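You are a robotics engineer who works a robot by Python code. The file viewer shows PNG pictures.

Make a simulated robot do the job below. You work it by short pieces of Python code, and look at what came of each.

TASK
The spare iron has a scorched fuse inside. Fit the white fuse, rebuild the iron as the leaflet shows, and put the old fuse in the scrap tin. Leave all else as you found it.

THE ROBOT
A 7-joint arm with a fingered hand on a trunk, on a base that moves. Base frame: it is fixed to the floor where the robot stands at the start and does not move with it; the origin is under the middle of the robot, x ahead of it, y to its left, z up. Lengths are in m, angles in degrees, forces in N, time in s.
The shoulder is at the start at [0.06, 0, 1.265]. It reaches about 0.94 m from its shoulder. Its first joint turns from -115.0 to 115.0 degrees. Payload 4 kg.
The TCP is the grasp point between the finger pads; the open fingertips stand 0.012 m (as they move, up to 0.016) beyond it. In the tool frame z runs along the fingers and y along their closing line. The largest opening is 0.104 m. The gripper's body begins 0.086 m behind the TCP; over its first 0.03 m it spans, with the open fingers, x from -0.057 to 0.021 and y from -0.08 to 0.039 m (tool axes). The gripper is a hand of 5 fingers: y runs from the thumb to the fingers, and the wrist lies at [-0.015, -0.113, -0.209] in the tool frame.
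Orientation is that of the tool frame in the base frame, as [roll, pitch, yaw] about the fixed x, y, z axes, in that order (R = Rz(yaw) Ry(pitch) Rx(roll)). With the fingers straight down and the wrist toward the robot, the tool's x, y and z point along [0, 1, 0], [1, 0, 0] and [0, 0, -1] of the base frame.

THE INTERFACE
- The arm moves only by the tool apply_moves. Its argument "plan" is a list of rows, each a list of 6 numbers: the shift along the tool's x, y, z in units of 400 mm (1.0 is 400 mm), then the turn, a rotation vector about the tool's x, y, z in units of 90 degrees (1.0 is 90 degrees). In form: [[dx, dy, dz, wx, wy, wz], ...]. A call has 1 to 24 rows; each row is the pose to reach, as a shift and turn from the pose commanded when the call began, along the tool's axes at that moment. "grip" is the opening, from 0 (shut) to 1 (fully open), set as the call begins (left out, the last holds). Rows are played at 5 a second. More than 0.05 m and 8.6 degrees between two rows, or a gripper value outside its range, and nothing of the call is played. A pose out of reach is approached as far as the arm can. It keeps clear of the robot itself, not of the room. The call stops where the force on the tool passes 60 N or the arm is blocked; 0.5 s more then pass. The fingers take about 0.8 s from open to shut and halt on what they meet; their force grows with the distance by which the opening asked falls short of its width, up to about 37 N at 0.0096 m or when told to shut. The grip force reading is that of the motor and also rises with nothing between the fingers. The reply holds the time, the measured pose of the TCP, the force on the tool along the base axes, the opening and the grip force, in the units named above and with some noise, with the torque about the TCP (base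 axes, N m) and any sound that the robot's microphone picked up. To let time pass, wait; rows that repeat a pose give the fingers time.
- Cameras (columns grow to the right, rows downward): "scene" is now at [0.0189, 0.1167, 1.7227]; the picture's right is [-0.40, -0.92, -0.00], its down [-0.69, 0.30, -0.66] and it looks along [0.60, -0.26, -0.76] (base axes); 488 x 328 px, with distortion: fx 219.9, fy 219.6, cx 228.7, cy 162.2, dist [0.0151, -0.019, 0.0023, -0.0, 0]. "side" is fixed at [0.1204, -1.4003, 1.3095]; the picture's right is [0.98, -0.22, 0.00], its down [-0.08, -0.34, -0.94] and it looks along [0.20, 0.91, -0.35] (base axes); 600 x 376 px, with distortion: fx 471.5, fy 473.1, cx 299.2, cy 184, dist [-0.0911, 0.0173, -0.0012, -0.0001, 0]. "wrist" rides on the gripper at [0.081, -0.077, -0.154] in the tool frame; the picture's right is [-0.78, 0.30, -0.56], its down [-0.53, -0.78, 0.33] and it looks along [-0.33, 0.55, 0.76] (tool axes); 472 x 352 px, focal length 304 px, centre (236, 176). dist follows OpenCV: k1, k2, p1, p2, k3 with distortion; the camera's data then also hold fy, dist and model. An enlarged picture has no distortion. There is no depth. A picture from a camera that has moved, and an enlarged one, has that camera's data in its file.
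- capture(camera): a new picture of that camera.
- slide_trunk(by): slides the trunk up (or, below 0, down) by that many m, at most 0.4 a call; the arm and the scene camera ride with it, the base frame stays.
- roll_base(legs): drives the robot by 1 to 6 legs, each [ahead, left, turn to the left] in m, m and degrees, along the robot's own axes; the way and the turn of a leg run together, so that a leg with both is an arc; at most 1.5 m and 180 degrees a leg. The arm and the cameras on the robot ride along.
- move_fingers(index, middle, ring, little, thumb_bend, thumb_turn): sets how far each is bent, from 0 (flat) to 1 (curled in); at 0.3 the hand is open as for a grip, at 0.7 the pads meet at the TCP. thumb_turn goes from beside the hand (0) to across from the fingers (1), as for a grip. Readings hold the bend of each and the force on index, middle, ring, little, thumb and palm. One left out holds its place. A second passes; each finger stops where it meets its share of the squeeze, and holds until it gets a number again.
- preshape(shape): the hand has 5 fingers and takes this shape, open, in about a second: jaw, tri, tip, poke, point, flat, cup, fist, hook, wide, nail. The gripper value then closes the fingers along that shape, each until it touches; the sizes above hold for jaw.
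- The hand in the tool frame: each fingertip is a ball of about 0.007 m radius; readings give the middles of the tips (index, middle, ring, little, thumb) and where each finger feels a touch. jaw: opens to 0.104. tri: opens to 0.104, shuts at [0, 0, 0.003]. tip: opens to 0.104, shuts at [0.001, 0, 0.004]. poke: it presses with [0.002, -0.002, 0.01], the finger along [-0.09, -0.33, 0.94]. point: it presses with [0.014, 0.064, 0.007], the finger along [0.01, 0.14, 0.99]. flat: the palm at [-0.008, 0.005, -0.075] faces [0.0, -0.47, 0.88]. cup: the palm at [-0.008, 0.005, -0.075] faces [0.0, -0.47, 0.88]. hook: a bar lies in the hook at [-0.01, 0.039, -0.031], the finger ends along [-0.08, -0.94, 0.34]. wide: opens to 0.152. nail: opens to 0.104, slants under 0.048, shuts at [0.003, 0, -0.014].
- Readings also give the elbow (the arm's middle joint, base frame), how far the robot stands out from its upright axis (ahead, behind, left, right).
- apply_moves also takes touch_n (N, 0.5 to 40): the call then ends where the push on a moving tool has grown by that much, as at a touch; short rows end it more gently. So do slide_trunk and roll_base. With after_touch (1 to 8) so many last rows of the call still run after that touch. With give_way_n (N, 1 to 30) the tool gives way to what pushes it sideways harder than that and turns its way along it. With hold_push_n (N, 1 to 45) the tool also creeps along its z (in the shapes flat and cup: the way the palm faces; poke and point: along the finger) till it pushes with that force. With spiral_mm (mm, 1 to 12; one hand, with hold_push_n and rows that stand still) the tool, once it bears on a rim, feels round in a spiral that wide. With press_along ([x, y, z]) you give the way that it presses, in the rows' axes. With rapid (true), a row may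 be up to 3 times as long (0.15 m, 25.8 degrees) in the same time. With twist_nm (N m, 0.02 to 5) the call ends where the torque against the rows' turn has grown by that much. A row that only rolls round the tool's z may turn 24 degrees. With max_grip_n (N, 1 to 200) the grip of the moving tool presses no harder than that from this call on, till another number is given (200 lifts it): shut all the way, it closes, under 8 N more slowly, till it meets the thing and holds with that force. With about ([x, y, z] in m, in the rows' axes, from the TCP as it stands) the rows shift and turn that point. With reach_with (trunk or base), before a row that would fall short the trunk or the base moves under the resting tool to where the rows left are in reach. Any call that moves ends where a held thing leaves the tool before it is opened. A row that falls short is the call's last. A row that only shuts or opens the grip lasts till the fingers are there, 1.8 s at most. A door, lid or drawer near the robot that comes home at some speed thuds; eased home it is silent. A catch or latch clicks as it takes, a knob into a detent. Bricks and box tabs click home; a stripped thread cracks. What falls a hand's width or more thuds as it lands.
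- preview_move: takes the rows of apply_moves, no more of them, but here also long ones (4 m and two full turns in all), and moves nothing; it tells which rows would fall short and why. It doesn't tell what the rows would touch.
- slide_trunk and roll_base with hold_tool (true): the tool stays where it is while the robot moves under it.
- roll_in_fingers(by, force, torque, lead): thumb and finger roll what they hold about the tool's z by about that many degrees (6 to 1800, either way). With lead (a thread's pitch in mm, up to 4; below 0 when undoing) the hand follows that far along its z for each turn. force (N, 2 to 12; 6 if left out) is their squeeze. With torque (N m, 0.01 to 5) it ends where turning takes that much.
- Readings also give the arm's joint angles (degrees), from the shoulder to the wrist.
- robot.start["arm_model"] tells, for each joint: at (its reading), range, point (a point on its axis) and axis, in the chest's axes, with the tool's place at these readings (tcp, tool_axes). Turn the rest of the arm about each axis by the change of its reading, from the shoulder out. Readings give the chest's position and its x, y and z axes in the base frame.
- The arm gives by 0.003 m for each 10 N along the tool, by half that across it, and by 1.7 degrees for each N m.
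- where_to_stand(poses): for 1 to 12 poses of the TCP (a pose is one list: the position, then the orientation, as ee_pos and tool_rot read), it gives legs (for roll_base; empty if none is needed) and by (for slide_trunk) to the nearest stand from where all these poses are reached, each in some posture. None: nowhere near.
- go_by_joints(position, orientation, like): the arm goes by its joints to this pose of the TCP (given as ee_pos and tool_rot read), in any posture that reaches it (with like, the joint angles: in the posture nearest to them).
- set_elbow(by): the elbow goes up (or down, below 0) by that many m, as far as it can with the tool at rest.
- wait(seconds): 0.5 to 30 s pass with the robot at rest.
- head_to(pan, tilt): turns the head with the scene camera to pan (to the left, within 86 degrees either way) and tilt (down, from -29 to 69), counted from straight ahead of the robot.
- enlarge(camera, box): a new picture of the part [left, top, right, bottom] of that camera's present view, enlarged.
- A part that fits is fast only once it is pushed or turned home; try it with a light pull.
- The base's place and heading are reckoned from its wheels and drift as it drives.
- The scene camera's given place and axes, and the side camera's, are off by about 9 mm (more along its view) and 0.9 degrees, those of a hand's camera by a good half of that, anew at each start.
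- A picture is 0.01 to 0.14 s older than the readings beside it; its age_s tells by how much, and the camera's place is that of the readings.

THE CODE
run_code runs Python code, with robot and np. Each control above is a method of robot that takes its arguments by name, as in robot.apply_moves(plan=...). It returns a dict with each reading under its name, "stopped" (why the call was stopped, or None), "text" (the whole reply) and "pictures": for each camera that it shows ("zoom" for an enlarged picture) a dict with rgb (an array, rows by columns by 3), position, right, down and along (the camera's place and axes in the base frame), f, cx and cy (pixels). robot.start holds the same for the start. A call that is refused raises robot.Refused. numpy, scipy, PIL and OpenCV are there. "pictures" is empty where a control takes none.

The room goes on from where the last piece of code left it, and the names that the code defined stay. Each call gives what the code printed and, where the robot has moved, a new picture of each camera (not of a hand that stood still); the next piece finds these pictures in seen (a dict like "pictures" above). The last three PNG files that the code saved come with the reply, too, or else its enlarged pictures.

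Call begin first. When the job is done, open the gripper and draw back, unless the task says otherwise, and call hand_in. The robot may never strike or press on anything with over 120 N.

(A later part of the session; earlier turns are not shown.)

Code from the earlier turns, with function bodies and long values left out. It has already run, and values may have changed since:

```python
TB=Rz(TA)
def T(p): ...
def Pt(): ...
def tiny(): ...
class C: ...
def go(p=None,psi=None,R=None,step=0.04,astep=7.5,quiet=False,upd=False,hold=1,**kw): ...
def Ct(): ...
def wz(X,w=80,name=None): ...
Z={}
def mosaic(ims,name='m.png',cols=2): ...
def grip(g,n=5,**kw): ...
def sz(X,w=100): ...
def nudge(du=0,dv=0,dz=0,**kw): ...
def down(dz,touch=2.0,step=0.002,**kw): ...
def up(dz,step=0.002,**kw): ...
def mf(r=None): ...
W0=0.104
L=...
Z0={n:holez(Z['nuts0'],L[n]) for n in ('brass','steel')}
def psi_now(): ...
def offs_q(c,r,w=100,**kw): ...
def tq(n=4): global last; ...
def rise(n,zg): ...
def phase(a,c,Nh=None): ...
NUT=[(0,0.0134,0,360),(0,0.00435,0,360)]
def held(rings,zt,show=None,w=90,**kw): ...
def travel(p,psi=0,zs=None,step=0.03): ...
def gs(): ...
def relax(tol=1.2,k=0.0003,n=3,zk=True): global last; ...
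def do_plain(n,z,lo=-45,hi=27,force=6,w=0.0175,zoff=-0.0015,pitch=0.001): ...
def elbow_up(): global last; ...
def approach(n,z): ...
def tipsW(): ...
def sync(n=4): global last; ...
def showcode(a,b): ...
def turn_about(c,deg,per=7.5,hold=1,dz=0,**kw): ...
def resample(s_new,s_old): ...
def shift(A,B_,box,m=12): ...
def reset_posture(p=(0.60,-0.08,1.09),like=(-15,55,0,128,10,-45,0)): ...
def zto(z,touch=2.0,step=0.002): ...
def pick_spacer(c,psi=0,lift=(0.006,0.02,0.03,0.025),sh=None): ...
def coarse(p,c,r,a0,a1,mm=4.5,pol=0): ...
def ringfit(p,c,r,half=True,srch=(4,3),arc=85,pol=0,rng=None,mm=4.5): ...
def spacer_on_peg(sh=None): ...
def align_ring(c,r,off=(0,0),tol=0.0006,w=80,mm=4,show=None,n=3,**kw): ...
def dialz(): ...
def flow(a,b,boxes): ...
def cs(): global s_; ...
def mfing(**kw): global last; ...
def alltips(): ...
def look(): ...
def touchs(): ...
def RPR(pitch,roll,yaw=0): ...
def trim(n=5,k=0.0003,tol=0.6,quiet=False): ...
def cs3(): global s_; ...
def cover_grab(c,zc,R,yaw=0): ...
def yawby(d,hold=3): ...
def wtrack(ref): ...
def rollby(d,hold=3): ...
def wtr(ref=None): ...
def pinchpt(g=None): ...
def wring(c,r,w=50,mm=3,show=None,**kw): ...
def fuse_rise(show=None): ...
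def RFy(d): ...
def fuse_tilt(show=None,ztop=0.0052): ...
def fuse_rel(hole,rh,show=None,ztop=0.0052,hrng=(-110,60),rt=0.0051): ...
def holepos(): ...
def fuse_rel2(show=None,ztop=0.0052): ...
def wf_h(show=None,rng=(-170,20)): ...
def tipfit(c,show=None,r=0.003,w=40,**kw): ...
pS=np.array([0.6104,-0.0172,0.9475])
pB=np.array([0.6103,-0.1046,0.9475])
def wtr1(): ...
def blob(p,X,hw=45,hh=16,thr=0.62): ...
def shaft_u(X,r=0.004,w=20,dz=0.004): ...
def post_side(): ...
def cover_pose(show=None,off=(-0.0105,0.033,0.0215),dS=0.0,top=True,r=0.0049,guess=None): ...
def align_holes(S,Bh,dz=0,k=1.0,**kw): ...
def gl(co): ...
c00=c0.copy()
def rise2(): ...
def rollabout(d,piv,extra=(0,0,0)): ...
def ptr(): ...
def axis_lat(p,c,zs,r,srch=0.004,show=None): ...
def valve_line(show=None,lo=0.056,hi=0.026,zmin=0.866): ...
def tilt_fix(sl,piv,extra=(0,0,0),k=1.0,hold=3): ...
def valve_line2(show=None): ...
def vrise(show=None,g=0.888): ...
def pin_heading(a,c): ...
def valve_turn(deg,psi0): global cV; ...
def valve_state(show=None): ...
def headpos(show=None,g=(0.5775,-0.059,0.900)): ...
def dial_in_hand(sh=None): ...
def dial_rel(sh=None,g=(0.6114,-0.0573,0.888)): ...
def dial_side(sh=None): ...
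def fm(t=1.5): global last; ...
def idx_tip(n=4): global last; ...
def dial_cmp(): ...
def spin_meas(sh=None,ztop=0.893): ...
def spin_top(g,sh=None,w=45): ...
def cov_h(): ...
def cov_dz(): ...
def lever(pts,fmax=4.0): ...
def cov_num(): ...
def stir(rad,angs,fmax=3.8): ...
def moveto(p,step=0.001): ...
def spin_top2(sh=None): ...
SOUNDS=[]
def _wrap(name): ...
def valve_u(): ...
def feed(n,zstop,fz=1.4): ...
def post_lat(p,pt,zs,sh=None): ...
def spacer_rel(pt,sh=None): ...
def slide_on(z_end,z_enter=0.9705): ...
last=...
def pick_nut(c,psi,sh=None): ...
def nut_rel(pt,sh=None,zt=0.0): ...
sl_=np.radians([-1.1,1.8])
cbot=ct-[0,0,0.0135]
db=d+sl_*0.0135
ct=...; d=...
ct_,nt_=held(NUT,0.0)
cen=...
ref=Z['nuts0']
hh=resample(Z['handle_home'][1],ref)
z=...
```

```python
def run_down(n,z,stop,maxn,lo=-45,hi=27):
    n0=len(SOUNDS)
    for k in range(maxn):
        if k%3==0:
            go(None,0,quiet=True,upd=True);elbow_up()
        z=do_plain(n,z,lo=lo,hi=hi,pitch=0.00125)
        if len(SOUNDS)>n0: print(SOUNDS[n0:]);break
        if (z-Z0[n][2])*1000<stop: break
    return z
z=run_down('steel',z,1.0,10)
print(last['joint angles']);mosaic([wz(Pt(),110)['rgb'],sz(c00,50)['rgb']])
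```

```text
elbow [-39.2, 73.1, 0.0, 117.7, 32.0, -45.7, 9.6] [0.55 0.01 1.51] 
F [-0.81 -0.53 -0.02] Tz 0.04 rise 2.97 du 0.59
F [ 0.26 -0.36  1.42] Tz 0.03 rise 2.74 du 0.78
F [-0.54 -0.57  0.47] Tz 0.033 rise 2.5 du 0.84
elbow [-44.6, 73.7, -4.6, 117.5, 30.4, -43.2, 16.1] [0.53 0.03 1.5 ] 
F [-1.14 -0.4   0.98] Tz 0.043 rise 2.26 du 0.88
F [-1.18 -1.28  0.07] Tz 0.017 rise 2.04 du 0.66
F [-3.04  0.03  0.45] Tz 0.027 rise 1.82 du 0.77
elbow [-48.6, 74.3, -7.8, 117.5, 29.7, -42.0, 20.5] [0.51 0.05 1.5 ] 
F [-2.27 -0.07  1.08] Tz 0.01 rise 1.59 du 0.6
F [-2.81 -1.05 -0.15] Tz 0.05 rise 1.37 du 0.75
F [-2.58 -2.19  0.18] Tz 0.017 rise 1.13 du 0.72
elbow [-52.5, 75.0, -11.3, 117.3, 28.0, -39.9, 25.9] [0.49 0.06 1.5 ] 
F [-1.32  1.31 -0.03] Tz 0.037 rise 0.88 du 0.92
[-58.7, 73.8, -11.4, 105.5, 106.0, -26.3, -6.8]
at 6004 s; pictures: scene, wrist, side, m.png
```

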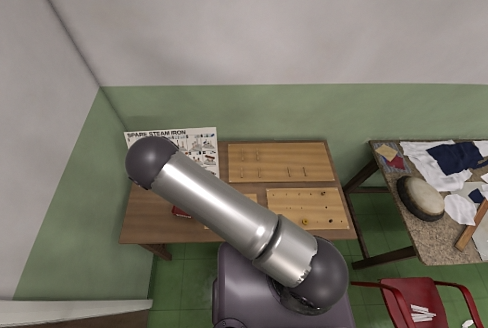

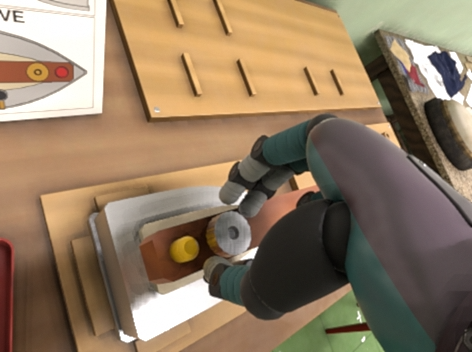

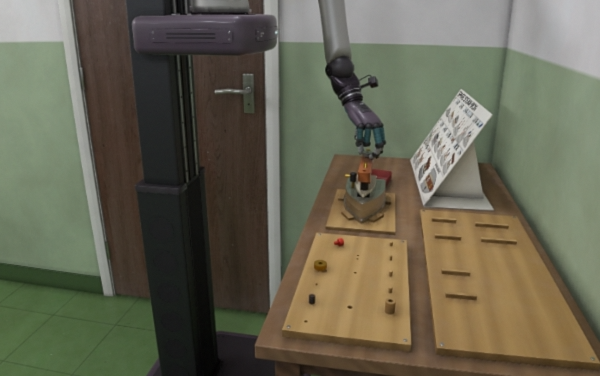

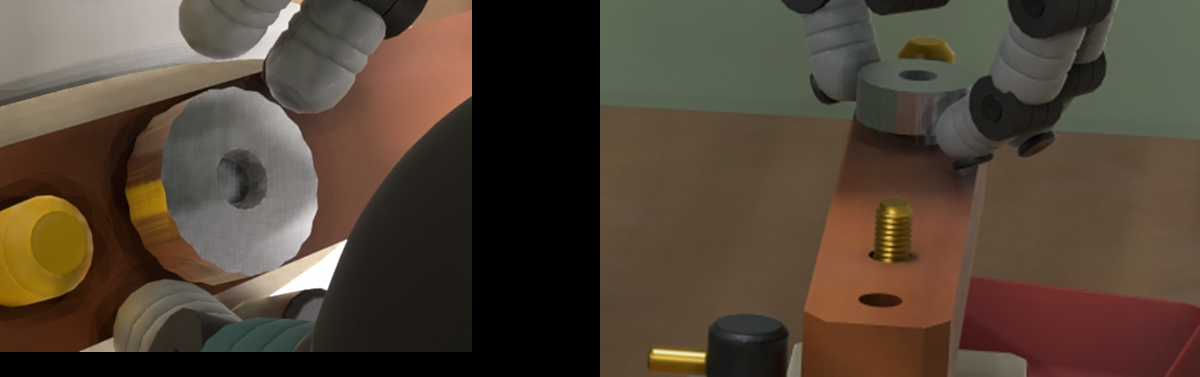

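```python
zS=z
go(None,0,quiet=True,upd=True);up(0.03,step=0.004,touch_n=3)
reset_posture((0.60,-0.15,1.09))
sh=[];zg=pick_nut(np.array([0.5435,-0.414,0.8272]),40,sh);print(zg)
if zg:
    hn=held(NUT,0.0,sh)
    up(0.04,step=0.005,touch_n=3)
    travel((pB[0]-0.0012,pB[1]-0.0005,0.987),40,zs=1.02,step=0.022);sync(3);gs();print(last['joint angles'],T(last['elbow']))
    sh2=[];d,sl,ct=nut_rel(pB,sh2);mosaic(sh2)
```

```text
t 6012.6  | P [ 0.599  -0.1513  1.0895] rv [-0.1  0.1 -0. ] F [ 0.1 -0.1  0.2] w 0.0361 ff [0.0, 0.1, 0.0, 0.0, 0.0, 0.1] []
[-11.4, 46.4, -0.5, 142.1, 8.7, -45.3, 2.7] [ 0.5367 -0.1559  1.6447]
[38.6, 89.2, -19.7, 95.2, -79.4, -57.2, -0.8] [ 0.5619 -0.4227  1.4083]
align res mm [-0.41 -0.23] target [ 0.5434 -0.4144  0.8272]
t 6022.5  | P [ 0.5439 -0.4144  0.8418] rv [ 0. -0. 40.] F [ 0.6 -0.8  0. ] w 0.0391 ff [0.0, 0.1, 0.0, 0.1, 0.1, 0.1] []
align res mm [ 0.09 -0.27] target [ 0.5431 -0.4138  0.8272]
t 6026.6  | P [ 0.5428 -0.4142  0.8274] rv [ 0. -0. 40.] F [-0.1  0.2  0.4] w 0.0391 ff [0.0, 0.0, 0.1, 0.0, 0.0, 0.1] []
w 0.0219 ff [1.2, 2.4, 0.0, 0.1, 3.3, 0.1] F [ 0.17 -0.29  0.19] [[8.4, 17.5, 3.8], [-9.0, 18.1, 2.7], [-0.3, -16.8, 3.3]]
w 0.0227 ff [1.4, 2.7, 0.0, 0.1, 3.9, 0.0] F [ 0.1   0.2  -0.61] [[8.4, 17.5, 3.8], [-9.3, 19.1, 3.8], [-1.4, -17.4, 1.0]]
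0.8270399999774627
held: top in tool [-1.7  2.  -0.5] tilt(u,v) deg [0.7 1.3] res 0.04
w 0.0226 ff [1.2, 2.3, 0.0, 0.1, 3.2, 0.0] F [ 0.07 -0.08 -0.27] [[8.4, 17.5, 3.8], [-9.3, 19.1, 3.8], [-0.7, -17.1, 2.1]]
[-3.9, 68.0, -0.2, 125.5, -28.7, -48.5, -10.5] [ 0.611  -0.1827  1.5389]
  hole/outer lat 0.27 0.27
  hole/outer lat -0.06 0.12
offset mm [-0.05 -0.27] tilt deg [0.6 1.3]
at 6048 s; pictures: scene, wrist, side, m.png
```

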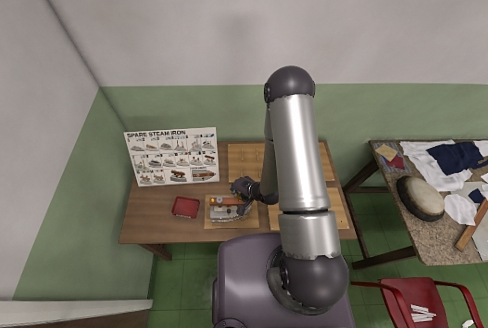

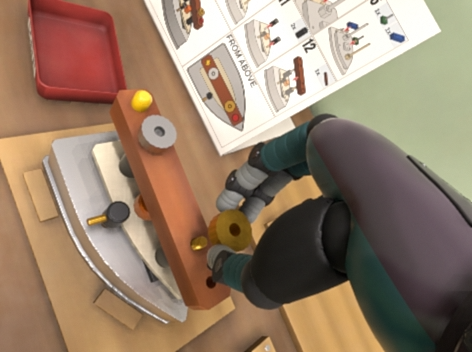

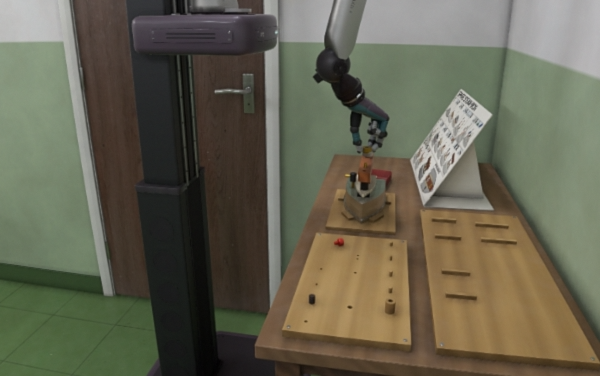

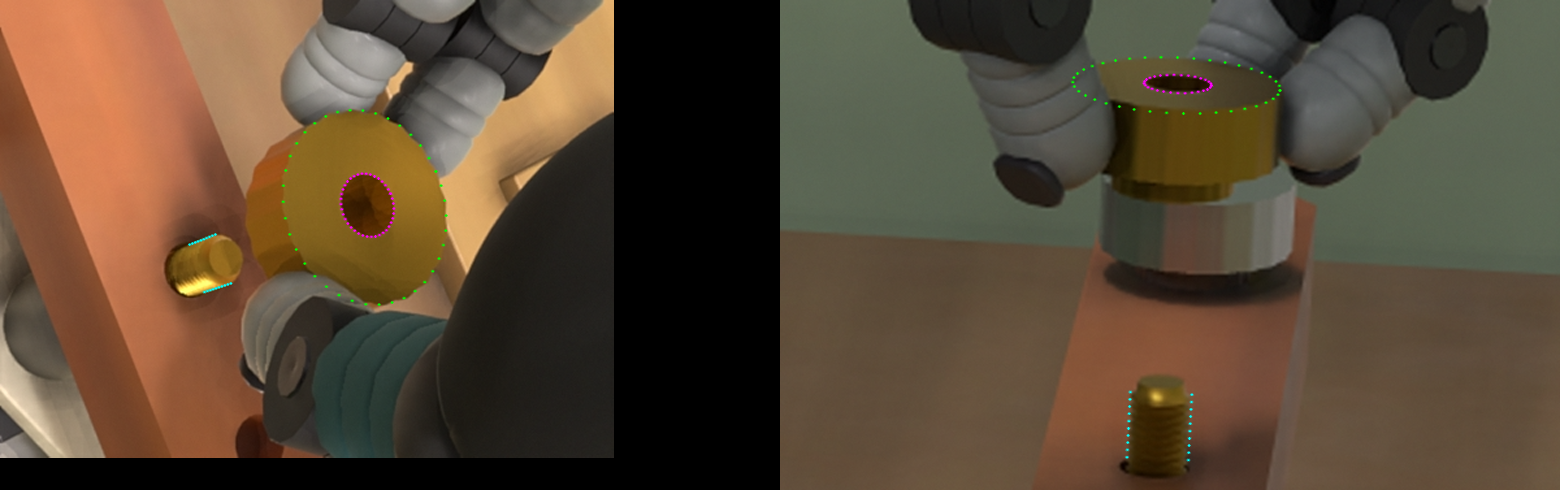

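```python
sl_=np.radians([0.5,1.1]);cbot=ct-[0,0,0.0135];db=d+sl_*0.0135
tilt_fix(sl_,cbot,(db[0]*0.85,db[1]*0.85,0),k=1.0)
d,sl,ct=nut_rel(pB)
if np.linalg.norm(d)>0.0003: nudge(d[0]*0.6,d[1]*0.6,0,hold=3);d,sl,ct=nut_rel(pB)
if np.linalg.norm(d)<0.0007:
    r=zto(0.9645,step=0.002,touch=1.5)
    if not r['stopped']: r=down(0.012,touch=1.5,step=0.0006)
    print(fm(0.5),Pt(),rise('brass',0.955))
mosaic([wz(Pt(),110)['rgb'],sz(c00,50)['rgb']]);print(SOUNDS[-1])
```

```text
hole/outer lat -0.64 -0.63
  hole/outer lat -0.11 -0.08
offset mm [-0.14  0.65] tilt deg [0.  0.5]
  hole/outer lat -0.62 -0.62
  hole/outer lat -0.18 -0.21
offset mm [-0.2   0.64] tilt deg [0.2 0.6]
t 6052.3  | P [ 0.6096 -0.1054  0.9647] rv [ 0.8 -0.8 40. ] F [-0.2  0.3 -0.5] w 0.0226 ff [1.2, 2.2, 0.0, 0.0, 3.2, 0.1] []
t 6057.1  | P [ 0.6082 -0.1035  0.9545] rv [ 0.8 -0.8 40. ] F [-0.1 -0.4  0. ] w 0.0226 ff [1.3, 2.2, 0.0, 0.0, 3.3, 0.0] []
[-0.18 -0.14 -0.42] [ 0.6082 -0.1035  0.9545] (np.float64(0.9557390244760907), np.float64(6.21), np.float64(1.18))
(5535.7, 'apply_moves', 'snap')
at 6058 s; pictures: scene, wrist, side, m.png
```

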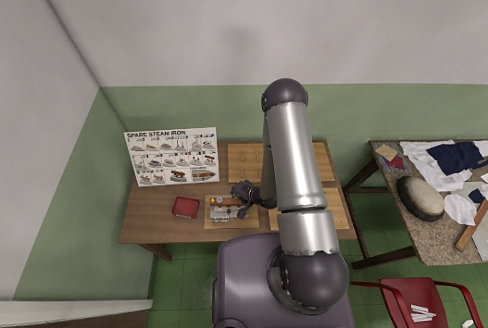

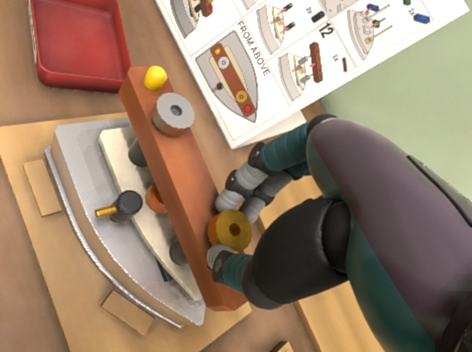

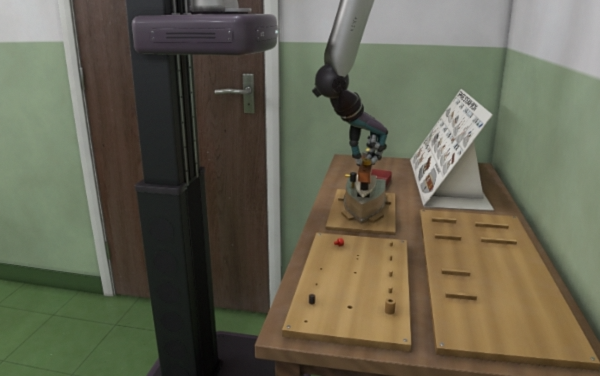

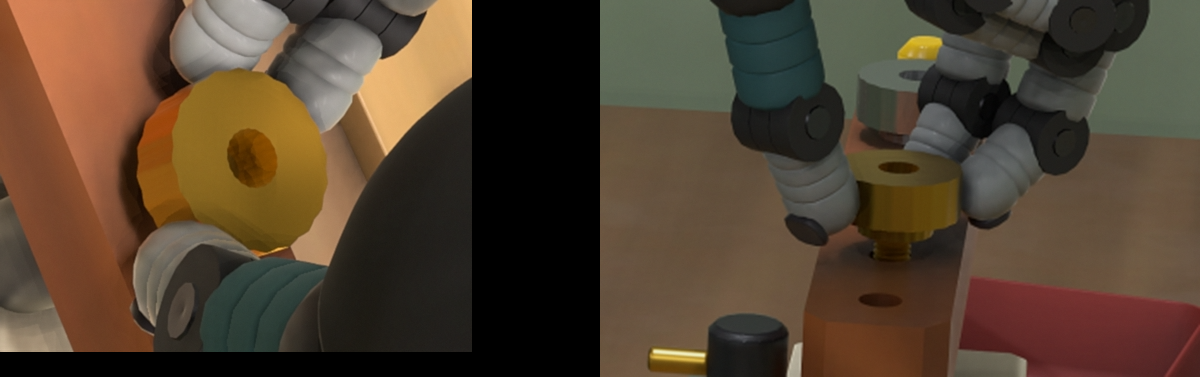

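```python
for k in range(8):
    nudge(0,0,-0.0005,hold=3);print(mf(),rise('brass',0.955)[1:])
    if mf()[2]>0.7: break
trim(n=2)
ct_,nt_=held(NUT,0.0)
cen=Ct()+TB.T@C.R@np.array([ct_[0],ct_[1],0.0])
for k in range(4):
    r=turn_about(cen,-22,per=8,hold=3,dz=-22/360*0.00125);t_=tq(3);print(mf(),t_,rise('brass',0.9545),r.get('heard') or '')
    if np.linalg.norm(mf()[:2])>1.2:
        f=mf();dd=np.r_[np.clip(f[:2]*0.0003,-0.0005,0.0005),0];nudge(*dd,hold=2);cen=cen+dd
    if abs(t_[2])>0.08: break
mosaic([wz(Pt(),110)['rgb'],sz(c00,50)['rgb']]);print(SOUNDS[-1],psi_now())
```

```text
[-0.39 -1.01 -0.93] (np.float64(5.23), np.float64(0.77))
[-0.47 -0.37  0.43] (np.float64(5.21), np.float64(0.78))
[ 0.06 -1.38  1.66] (np.float64(5.22), np.float64(0.78))
  trim [ 0.16 -0.55  1.6 ] [1.2, 2.4, 0.0, 0.0, 3.6, 0.0] [0.62, 0.62, 1.0]
held: top in tool [-1.7  1.6 -0.9] tilt(u,v) deg [-0.  0.] res 0.04
[0.02 1.37 1.52] [0.018 0.    0.   ] (np.float64(0.9546435270957246), np.float64(5.12), np.float64(0.75)) 
[-1.53 -2.14  1.74] [-0.     0.018  0.013] (np.float64(0.9545924969751596), np.float64(5.07), np.float64(0.77)) 
[-0.3  -0.54  1.6 ] [-0.004  0.002  0.043] (np.float64(0.9545026832947068), np.float64(4.98), np.float64(0.77)) 
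[-0.12 -1.84  1.42] [0.    0.025 0.027] (np.float64(0.954446371985825), np.float64(4.92), np.float64(0.75)) 
(5535.7, 'apply_moves', 'snap') -48.004223876845366
at 6073 s; pictures: scene, wrist, side, m.png
```

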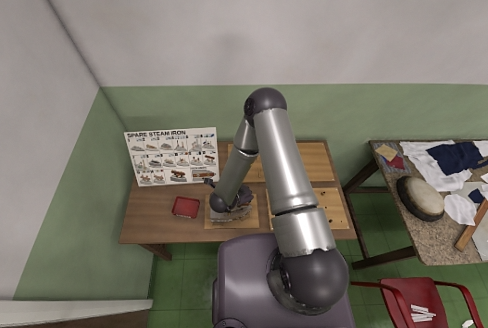

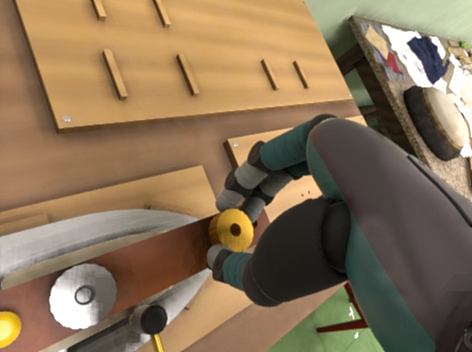

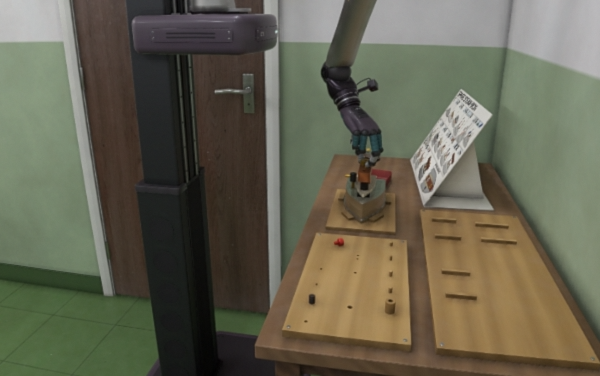

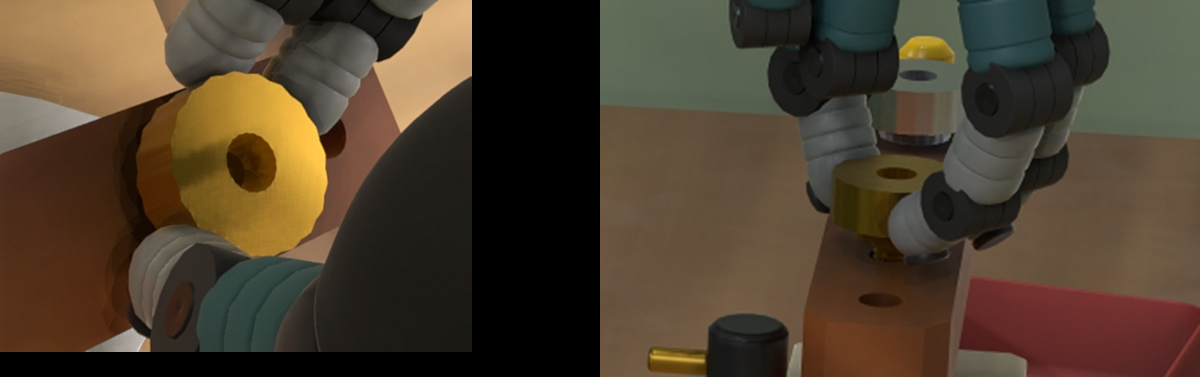

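```python
grip(0.034/W0,n=5)
zB=run_down('brass',0.9544,1.1,14,lo=-45,hi=45)
print(last['joint angles']);mosaic([wz(Pt(),110)['rgb'],sz(c00,50)['rgb']])
```

```text
elbow [-14.4, 76.2, 5.9, 123.2, 16.4, -57.0, 0.3] [ 0.62 -0.12  1.49] 
F [-0.59 -0.64  0.81] Tz 0.027 rise 4.62 du 0.75
F [-1.93 -1.39 -0.04] Tz 0.02 rise 4.35 du 0.62
F [-0.67 -0.72  1.68] Tz 0.007 rise 4.04 du 0.7
elbow [-15.9, 76.0, 5.0, 123.6, 17.0, -57.0, 1.2] [ 0.61 -0.11  1.49] 
F [-2.5  -0.84  0.41] Tz 0.013 rise 3.75 du 0.74
F [-0.59 -0.62  0.  ] Tz -0.017 rise 3.44 du 0.8
F [ 1.11 -0.72  0.36] Tz 0.003 rise 3.14 du 0.69
elbow [-16.8, 76.1, 4.1, 123.3, 16.4, -56.6, 2.8] [ 0.61 -0.11  1.49] 
F [2.44 0.12 1.31] Tz 0.013 rise 2.81 du 0.75
F [0.63 0.12 0.63] Tz 0.037 rise 2.53 du 0.76
F [-0.52  0.62  0.2 ] Tz 0.037 rise 2.23 du 0.83
elbow [-18.3, 75.9, 3.0, 123.3, 16.4, -56.1, 4.1] [ 0.61 -0.1   1.49] 
F [1.08 0.59 0.6 ] Tz 0.033 rise 1.92 du 0.75
F [ 0.98 -0.83  0.69] Tz 0.017 rise 1.61 du 0.72
F [ 2.44 -1.2   1.67] Tz 0.04 rise 1.31 du 0.76
elbow [-18.7, 76.6, 2.6, 123.1, 16.0, -56.6, 5.0] [ 0.61 -0.1   1.49] 
F [1.7  0.57 0.38] Tz 0.033 rise 1.01 du 0.75
[-20.9, 75.8, 13.7, 114.5, 65.8, -52.9, 6.0]
at 6232 s; pictures: scene, wrist, side, m.png
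```

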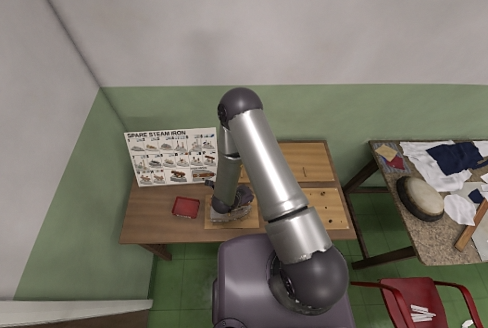

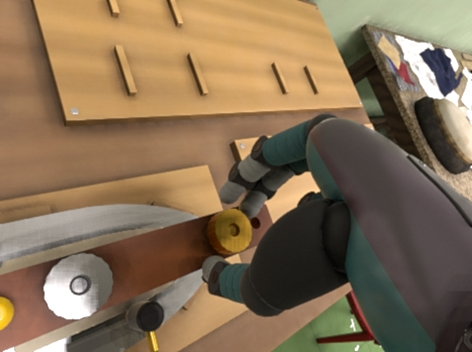

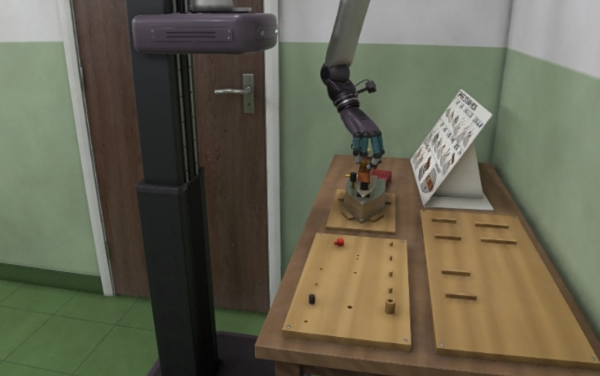

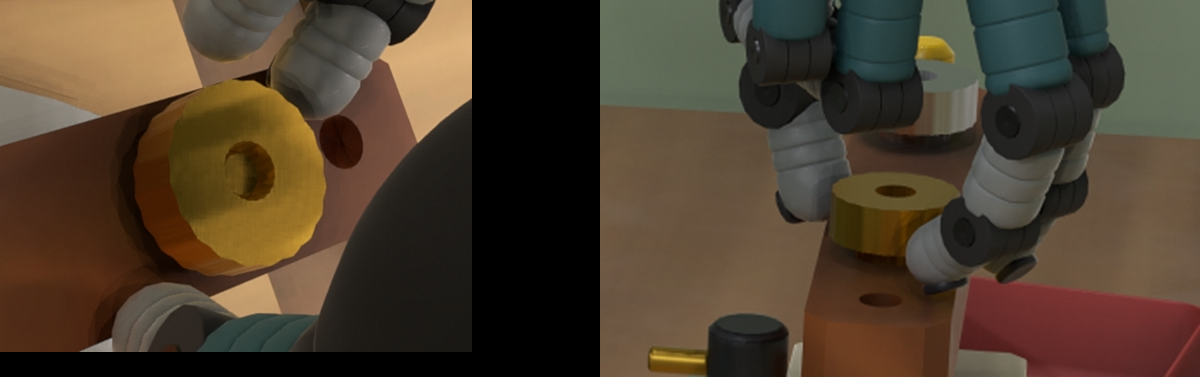

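```python
def tight_stroke(n,z,hi,lo,force=13,w=0.015,step=15,tstop=0.2,rstop=-0.1,ns=4):
    go(None,hi,quiet=True,upd=True);c=np.r_[L[n][:2],z]
    d,x=offs_q(c,0.0134);Rt=TB.T@C.R;d=d-(Rt@[0,0.001,0])[:2]
    nudge(d[0]*0.8,d[1]*0.8,z-0.0012-(Ct()[2]+Pt()[2])/2)
    grip(w/W0,n=7,max_grip_n=force);relax(tol=0.8)
    ct_,nt_=held(NUT,-0.001);cen=Ct()+TB.T@C.R@np.array([ct_[0],ct_[1],0.0]);out=[];n0=len(SOUNDS)
    ph=phase(wz(c,80),x[:3],20)[1];tot=0
    for k in range(int(round((hi-lo)/step))):
        r=turn_about(cen,-step,per=7.5,hold=3,dz=-step/360*0.00125);t_=tq(ns)[2];f=mf()
        zn,ri,du=rise(n,z);out.append((round(float(ri),2),round(float(t_),3),round(float(np.linalg.norm(f[:2])),1),round(float(f[2]),1)))
        if t_>tstop or ri<rstop or len(SOUNDS)>n0 or r['stopped']: break
        if np.linalg.norm(f[:2])>1.2:
            dd=np.r_[np.clip(f[:2]*0.00025,-0.0006,0.0006),0];nudge(*dd,hold=1);cen=cen+dd
    print(out,'ff',last['finger forces'],SOUNDS[n0:])
    grip(0.034/W0,n=5);return zn,out
for k in range(2):
    zB,out=tight_stroke('brass',zB,45,-45,tstop=0.12,rstop=0.1)
    if out[-1][1]>0.12: break
tiny()
```

```text
held: top in tool [-0.6  1.2 -0.1] tilt(u,v) deg [0. 0.] res 0.06
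[(0.96, 0.02, 0.2, -0.1), (0.9, 0.035, 1.0, 0.1), (0.87, 0.038, 2.6, -0.1), (0.81, 0.032, 0.5, 1.3), (0.76, 0.012, 0.9, 1.3), (0.72, 0.022, 0.7, 0.1)] ff [7.1, 6.2, 0.0, 0.0, 10.5, 0.0] []
held: top in tool [-1.2  1.3  0.2] tilt(u,v) deg [-0.   0.1] res 0.06
[(0.67, 0.017, 0.7, 0.3), (0.63, 0.035, 1.0, 0.1), (0.58, 0.065, 0.2, 2.4), (0.56, 0.038, 1.2, 0.2), (0.51, 0.045, 1.1, 0.3), (0.48, 0.09, 1.9, 1.4)] ff [7.2, 6.5, 0.1, 0.0, 10.0, 0.0] []
at 6283 s; pictures: scene, wrist, side, t.png
```

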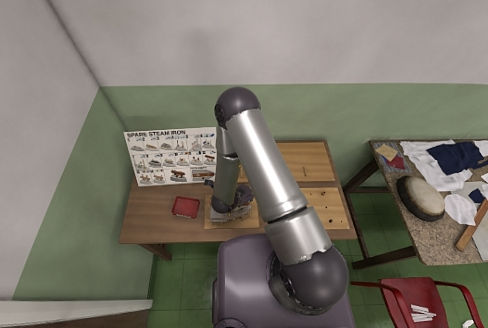

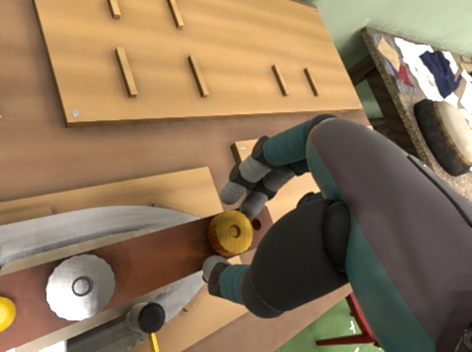

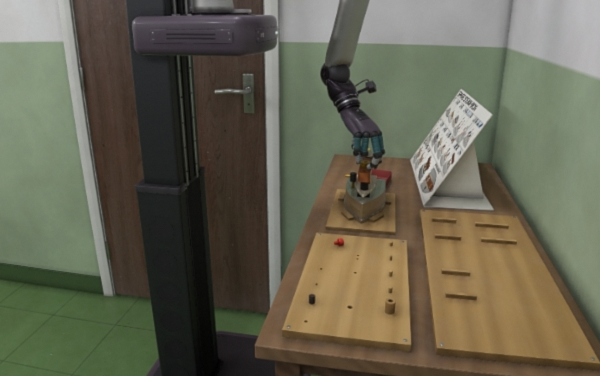

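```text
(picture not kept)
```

```python
showcode(72,89)
```

```text
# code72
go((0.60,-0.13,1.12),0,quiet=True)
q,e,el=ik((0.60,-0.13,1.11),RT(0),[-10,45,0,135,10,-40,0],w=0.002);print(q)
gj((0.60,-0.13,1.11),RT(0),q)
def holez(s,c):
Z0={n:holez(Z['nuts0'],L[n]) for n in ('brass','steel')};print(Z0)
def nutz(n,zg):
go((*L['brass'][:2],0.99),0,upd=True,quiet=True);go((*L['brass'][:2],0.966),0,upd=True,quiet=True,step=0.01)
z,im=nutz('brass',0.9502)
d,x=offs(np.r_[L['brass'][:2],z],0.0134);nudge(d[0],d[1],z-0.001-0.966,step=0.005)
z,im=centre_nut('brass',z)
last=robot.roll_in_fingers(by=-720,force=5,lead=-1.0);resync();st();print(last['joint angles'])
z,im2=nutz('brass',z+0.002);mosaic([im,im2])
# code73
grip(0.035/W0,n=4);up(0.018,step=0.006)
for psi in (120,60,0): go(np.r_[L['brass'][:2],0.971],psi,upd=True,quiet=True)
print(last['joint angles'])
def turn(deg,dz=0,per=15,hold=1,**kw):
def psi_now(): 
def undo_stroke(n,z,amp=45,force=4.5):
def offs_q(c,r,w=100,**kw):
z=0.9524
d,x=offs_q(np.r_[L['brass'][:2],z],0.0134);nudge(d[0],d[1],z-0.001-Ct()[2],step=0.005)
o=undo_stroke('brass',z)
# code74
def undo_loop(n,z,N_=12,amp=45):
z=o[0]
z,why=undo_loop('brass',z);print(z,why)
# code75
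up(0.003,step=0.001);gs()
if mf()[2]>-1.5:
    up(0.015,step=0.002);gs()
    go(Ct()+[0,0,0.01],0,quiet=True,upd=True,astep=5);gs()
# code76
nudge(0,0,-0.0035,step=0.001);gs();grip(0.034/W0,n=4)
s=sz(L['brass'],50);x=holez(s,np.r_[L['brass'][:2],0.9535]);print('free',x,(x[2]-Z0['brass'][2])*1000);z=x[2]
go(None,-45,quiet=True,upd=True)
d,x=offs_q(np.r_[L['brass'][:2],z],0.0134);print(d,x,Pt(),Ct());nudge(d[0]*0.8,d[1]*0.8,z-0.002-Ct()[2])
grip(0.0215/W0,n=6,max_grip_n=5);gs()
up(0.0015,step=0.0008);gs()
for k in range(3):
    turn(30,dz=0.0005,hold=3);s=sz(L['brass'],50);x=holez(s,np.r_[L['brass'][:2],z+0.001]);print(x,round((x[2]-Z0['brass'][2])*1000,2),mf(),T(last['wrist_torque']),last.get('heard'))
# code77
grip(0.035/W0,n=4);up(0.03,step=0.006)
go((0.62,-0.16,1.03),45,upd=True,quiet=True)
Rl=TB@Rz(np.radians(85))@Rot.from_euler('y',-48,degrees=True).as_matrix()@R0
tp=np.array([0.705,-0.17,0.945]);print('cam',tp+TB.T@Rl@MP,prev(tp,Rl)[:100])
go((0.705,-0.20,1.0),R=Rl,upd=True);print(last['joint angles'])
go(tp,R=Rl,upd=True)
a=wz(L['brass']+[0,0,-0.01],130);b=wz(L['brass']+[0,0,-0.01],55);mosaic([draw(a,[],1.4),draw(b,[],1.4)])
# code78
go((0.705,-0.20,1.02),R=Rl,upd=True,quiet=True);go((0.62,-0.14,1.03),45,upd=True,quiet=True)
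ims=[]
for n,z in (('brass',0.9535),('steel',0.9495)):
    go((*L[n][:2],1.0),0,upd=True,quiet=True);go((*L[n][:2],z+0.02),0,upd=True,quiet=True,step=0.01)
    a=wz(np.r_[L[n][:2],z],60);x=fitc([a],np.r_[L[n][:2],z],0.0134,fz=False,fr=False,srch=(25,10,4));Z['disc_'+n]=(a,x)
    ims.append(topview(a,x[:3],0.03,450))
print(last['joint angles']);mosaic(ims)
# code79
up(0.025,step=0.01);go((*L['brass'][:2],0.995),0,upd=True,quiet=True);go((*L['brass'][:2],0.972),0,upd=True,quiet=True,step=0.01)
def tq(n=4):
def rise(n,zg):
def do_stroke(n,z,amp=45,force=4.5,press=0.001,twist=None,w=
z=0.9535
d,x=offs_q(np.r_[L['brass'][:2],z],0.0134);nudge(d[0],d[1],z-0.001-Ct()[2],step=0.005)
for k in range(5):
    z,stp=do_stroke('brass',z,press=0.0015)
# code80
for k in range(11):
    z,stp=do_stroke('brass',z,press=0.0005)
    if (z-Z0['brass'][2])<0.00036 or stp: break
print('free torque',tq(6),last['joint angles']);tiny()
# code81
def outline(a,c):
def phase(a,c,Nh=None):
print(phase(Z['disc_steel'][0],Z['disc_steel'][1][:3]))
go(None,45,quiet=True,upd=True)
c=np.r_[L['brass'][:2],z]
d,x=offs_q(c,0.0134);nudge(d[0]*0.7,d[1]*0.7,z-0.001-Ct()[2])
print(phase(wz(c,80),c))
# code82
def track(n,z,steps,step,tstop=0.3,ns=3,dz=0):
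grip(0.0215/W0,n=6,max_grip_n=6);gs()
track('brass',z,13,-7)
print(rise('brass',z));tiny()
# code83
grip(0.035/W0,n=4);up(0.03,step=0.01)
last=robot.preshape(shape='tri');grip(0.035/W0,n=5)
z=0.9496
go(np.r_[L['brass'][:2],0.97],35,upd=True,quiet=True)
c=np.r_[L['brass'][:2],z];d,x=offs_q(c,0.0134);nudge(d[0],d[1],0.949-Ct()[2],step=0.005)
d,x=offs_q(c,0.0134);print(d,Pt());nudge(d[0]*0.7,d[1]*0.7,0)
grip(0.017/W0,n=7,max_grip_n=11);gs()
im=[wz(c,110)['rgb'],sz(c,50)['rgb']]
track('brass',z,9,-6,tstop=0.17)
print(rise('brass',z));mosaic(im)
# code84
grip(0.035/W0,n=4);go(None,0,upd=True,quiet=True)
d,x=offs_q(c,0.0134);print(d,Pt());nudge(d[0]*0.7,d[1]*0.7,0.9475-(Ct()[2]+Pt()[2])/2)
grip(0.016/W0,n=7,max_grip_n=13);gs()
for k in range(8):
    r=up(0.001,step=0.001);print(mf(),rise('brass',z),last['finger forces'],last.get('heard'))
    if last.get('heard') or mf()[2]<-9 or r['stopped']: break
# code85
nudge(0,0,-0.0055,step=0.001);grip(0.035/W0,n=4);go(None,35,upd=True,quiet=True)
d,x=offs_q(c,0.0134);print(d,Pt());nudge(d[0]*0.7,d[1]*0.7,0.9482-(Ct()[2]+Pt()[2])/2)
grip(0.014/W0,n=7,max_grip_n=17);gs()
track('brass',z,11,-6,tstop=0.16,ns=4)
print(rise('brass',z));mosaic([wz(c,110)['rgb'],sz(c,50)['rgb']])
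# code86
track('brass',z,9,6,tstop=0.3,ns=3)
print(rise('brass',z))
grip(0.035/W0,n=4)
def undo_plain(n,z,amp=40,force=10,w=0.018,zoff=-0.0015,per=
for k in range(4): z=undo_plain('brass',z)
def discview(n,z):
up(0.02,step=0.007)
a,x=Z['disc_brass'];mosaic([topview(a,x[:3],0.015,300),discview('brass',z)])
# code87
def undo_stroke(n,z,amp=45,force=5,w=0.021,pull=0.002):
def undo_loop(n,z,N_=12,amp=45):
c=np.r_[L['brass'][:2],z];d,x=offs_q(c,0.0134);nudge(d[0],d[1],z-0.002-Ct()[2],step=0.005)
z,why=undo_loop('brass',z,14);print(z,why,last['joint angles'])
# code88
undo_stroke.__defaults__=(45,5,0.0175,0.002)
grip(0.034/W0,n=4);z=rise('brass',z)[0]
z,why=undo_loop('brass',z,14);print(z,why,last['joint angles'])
at 6283 s; pictures: none, as the robot has not moved
```

```python
showcode(146,167)
```

```text
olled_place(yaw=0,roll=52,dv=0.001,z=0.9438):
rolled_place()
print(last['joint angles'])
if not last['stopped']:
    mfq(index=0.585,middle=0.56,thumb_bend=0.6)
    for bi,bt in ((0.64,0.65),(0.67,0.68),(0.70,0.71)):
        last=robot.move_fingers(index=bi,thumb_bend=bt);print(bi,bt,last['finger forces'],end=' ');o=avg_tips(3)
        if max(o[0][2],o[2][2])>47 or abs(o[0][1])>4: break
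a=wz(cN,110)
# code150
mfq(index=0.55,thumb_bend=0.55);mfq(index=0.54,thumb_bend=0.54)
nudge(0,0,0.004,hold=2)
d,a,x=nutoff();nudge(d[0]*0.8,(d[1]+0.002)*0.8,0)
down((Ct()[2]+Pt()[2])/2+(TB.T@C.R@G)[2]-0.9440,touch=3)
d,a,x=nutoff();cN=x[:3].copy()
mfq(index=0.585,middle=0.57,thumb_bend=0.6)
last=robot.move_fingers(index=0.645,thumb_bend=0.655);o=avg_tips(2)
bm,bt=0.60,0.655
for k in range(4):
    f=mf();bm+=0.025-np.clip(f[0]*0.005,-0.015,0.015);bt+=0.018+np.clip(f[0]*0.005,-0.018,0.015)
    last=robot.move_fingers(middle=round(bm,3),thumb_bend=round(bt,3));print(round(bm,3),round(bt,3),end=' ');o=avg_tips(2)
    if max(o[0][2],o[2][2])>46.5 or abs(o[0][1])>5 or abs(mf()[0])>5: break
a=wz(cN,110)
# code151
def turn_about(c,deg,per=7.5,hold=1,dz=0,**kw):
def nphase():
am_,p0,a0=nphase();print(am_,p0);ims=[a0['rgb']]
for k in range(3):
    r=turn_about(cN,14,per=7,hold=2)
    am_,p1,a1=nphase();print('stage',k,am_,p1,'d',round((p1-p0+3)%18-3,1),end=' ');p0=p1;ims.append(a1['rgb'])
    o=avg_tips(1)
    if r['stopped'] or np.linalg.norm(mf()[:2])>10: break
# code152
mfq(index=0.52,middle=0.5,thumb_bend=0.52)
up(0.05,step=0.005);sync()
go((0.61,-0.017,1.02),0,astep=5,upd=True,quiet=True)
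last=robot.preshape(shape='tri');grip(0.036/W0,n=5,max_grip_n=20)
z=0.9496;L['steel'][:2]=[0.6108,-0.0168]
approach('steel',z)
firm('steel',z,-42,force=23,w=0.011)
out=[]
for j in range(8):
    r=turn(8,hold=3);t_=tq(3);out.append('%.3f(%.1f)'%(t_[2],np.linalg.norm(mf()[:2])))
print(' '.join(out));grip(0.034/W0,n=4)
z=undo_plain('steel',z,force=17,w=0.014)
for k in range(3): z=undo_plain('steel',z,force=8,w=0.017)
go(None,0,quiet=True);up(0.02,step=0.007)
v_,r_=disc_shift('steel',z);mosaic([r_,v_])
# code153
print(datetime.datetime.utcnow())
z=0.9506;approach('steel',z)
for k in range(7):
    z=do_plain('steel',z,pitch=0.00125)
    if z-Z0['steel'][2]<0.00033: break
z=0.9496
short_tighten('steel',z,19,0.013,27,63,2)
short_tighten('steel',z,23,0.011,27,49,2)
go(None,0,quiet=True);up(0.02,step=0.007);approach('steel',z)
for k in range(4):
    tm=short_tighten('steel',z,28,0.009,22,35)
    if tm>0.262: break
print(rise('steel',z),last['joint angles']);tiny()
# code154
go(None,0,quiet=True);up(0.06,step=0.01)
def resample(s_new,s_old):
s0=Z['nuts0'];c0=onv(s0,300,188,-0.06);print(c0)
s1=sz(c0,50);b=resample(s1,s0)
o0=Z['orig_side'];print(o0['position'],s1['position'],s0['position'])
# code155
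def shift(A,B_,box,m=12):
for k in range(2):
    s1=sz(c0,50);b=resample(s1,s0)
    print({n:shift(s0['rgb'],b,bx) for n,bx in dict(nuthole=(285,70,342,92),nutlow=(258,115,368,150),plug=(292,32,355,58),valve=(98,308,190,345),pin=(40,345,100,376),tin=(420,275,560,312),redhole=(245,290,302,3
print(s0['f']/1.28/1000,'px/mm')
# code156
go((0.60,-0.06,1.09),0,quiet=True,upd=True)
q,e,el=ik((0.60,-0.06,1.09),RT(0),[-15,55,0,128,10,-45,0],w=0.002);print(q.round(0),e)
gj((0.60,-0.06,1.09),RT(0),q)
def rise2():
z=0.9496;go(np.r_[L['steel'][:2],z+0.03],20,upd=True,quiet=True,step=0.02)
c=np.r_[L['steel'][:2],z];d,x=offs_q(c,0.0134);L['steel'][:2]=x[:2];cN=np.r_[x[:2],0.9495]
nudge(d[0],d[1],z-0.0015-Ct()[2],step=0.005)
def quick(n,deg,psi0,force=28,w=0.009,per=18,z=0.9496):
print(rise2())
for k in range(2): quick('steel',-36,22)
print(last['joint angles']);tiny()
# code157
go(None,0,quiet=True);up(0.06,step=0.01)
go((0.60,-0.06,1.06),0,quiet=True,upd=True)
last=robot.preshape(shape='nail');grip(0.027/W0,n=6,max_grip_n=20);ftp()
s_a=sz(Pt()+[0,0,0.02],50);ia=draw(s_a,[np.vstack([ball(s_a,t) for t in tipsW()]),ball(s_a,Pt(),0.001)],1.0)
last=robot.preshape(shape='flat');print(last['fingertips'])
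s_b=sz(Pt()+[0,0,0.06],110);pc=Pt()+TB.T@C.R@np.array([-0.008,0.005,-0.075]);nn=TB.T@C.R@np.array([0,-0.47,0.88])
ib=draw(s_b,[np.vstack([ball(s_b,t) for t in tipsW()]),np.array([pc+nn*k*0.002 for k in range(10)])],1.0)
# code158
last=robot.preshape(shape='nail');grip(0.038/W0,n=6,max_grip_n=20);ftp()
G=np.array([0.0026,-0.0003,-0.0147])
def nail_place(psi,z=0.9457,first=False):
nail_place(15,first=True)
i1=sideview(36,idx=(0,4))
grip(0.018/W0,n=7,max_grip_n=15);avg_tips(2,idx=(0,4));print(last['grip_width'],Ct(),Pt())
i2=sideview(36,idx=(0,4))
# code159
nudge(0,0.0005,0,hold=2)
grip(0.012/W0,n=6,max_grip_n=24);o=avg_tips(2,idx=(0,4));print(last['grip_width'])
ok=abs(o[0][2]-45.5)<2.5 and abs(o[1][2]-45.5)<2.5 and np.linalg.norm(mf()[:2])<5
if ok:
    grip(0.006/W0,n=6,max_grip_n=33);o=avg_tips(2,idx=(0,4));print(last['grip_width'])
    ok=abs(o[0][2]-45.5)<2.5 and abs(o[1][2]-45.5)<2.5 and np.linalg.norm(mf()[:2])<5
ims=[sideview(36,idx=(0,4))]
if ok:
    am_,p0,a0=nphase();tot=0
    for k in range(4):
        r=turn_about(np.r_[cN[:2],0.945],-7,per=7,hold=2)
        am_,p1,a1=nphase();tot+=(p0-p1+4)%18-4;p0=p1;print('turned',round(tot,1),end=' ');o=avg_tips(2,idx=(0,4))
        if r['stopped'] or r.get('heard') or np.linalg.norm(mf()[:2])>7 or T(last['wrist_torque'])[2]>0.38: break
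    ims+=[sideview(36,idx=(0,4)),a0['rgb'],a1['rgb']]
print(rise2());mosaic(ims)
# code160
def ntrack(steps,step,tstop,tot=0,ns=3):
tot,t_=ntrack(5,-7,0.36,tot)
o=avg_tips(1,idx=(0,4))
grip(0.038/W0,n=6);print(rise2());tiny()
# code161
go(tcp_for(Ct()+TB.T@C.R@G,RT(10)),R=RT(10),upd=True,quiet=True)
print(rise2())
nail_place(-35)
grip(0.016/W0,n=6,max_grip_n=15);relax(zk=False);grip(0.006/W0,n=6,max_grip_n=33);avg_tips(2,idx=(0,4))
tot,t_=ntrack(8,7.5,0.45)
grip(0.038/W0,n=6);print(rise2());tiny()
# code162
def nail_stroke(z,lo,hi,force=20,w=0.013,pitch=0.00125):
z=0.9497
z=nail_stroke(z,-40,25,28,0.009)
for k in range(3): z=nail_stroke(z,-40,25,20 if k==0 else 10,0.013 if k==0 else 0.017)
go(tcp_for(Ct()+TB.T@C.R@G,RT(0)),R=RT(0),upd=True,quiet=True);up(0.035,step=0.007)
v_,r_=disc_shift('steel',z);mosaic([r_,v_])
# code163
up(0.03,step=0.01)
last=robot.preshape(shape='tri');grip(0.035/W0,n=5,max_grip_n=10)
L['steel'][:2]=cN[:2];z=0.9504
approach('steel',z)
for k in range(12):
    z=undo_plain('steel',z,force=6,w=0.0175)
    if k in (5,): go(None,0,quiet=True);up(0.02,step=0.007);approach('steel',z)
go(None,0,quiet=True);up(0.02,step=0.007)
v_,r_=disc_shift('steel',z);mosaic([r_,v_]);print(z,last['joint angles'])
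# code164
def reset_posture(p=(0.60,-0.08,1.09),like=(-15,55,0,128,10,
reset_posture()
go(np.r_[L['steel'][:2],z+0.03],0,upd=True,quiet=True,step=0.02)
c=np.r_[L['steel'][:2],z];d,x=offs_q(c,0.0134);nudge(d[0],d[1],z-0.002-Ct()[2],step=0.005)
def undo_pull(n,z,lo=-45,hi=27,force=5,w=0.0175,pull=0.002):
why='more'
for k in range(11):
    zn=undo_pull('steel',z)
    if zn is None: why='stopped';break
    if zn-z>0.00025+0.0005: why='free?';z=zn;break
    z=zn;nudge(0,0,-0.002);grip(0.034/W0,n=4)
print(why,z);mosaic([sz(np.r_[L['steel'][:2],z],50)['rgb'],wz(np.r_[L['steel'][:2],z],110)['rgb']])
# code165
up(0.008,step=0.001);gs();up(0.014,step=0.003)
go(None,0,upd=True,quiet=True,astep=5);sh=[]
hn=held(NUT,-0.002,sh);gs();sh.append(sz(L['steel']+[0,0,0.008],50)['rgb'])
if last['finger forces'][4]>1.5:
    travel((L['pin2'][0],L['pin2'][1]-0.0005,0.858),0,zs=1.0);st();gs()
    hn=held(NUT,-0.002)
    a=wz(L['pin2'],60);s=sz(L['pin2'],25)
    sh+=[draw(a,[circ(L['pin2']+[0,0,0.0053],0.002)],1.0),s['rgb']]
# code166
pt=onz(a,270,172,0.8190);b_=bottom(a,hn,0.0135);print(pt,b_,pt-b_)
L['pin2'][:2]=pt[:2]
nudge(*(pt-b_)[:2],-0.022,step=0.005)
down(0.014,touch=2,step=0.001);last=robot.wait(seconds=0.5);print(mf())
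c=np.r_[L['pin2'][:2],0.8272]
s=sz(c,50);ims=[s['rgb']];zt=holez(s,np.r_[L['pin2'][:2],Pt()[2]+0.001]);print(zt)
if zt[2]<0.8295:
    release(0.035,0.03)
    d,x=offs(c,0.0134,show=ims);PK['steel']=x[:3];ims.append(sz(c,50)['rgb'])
at 6283 s; pictures: none, as the robot has not moved
```

```python
go(None,0,quiet=True,upd=True);up(0.03,step=0.005,touch_n=3)
reset_posture((0.60,-0.06,1.09))
go(np.r_[L['steel'][:2],0.99],20,upd=True,quiet=True,step=0.02)
approach('steel',zS)
for k in range(4):
    zS,out=tight_stroke('steel',zS,27,-45,step=12,tstop=0.12,rstop=-0.15)
    if out[-1][1]>0.1 or out[-1][0]<-0.15: break
print(last['joint angles']);mosaic([wz(Pt(),110)['rgb'],sz(c00,50)['rgb']])
```

```text
t 6289.7  | P [ 0.6009 -0.0601  1.0903] rv [-0.2  0.1 -0.1] F [-0.3 -0.5  0.2] w 0.0356 ff [0.1, 0.0, 0.1, 0.0, 0.1, 0.0] []
[-29.4, 45.6, 3.5, 136.8, 33.0, -40.4, -1.6] [ 0.5056 -0.0801  1.6495]
elbow [-26.5, 66.4, 4.1, 124.2, 10.1, -48.2, -2.9] [ 0.58 -0.06  1.54] 
held: top in tool [-1.4  1.5 -1.2] tilt(u,v) deg [0.3 0.1] res 0.06
[(0.87, 0.015, 0.8, -0.1), (0.82, 0.023, 1.7, 0.1), (0.78, 0.015, 0.6, -0.1), (0.75, 0.025, 2.8, -0.3), (0.71, 0.012, 1.1, -0.1), (0.66, 0.015, 0.7, -0.1)] ff [5.1, 2.8, 0.0, 0.1, 7.2, 0.0] []
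held: top in tool [-1.2  0.8 -1.5] tilt(u,v) deg [ 0.2 -0.3] res 0.07
[(0.61, 0.04, 0.6, -0.1), (0.57, 0.04, 0.3, 0.0), (0.53, 0.032, 0.3, 0.0), (0.48, 0.02, 1.1, 0.1), (0.45, 0.022, 1.2, -0.3), (0.4, 0.02, 1.4, 0.1)] ff [2.9, 4.5, 0.1, 0.0, 7.5, 0.0] []
held: top in tool [-1.1  0.6  0.6] tilt(u,v) deg [-0.3  0.6] res 0.08
[(0.37, 0.018, 0.8, 0.1), (0.33, 0.03, 0.2, 0.2), (0.31, 0.058, 2.6, -0.6), (0.28, 0.028, 1.8, -0.1), (0.24, 0.06, 0.6, -0.0), (0.22, 0.055, 0.8, -0.2)] ff [6.0, 3.6, 0.0, 0.0, 9.3, 0.1] []
held: top in tool [-0.9  0.7  0.1] tilt(u,v) deg [-0.3  0.2] res 0.06
[(0.16, 0.055, 2.1, 0.0), (0.15, 0.055, 0.7, 0.0), (0.12, 0.08, 0.7, -0.1), (0.11, 0.108, 0.8, 0.2), (0.09, 0.11, 2.6, -0.1), (0.08, 0.1, 0.6, 1.8)] ff [7.3, 7.5, 0.1, 0.0, 11.3, 0.1] []
[-33.6, 74.8, 14.5, 105.4, 84.0, -50.8, -2.5]
at 6392 s; pictures: scene, wrist, side, m.png
```

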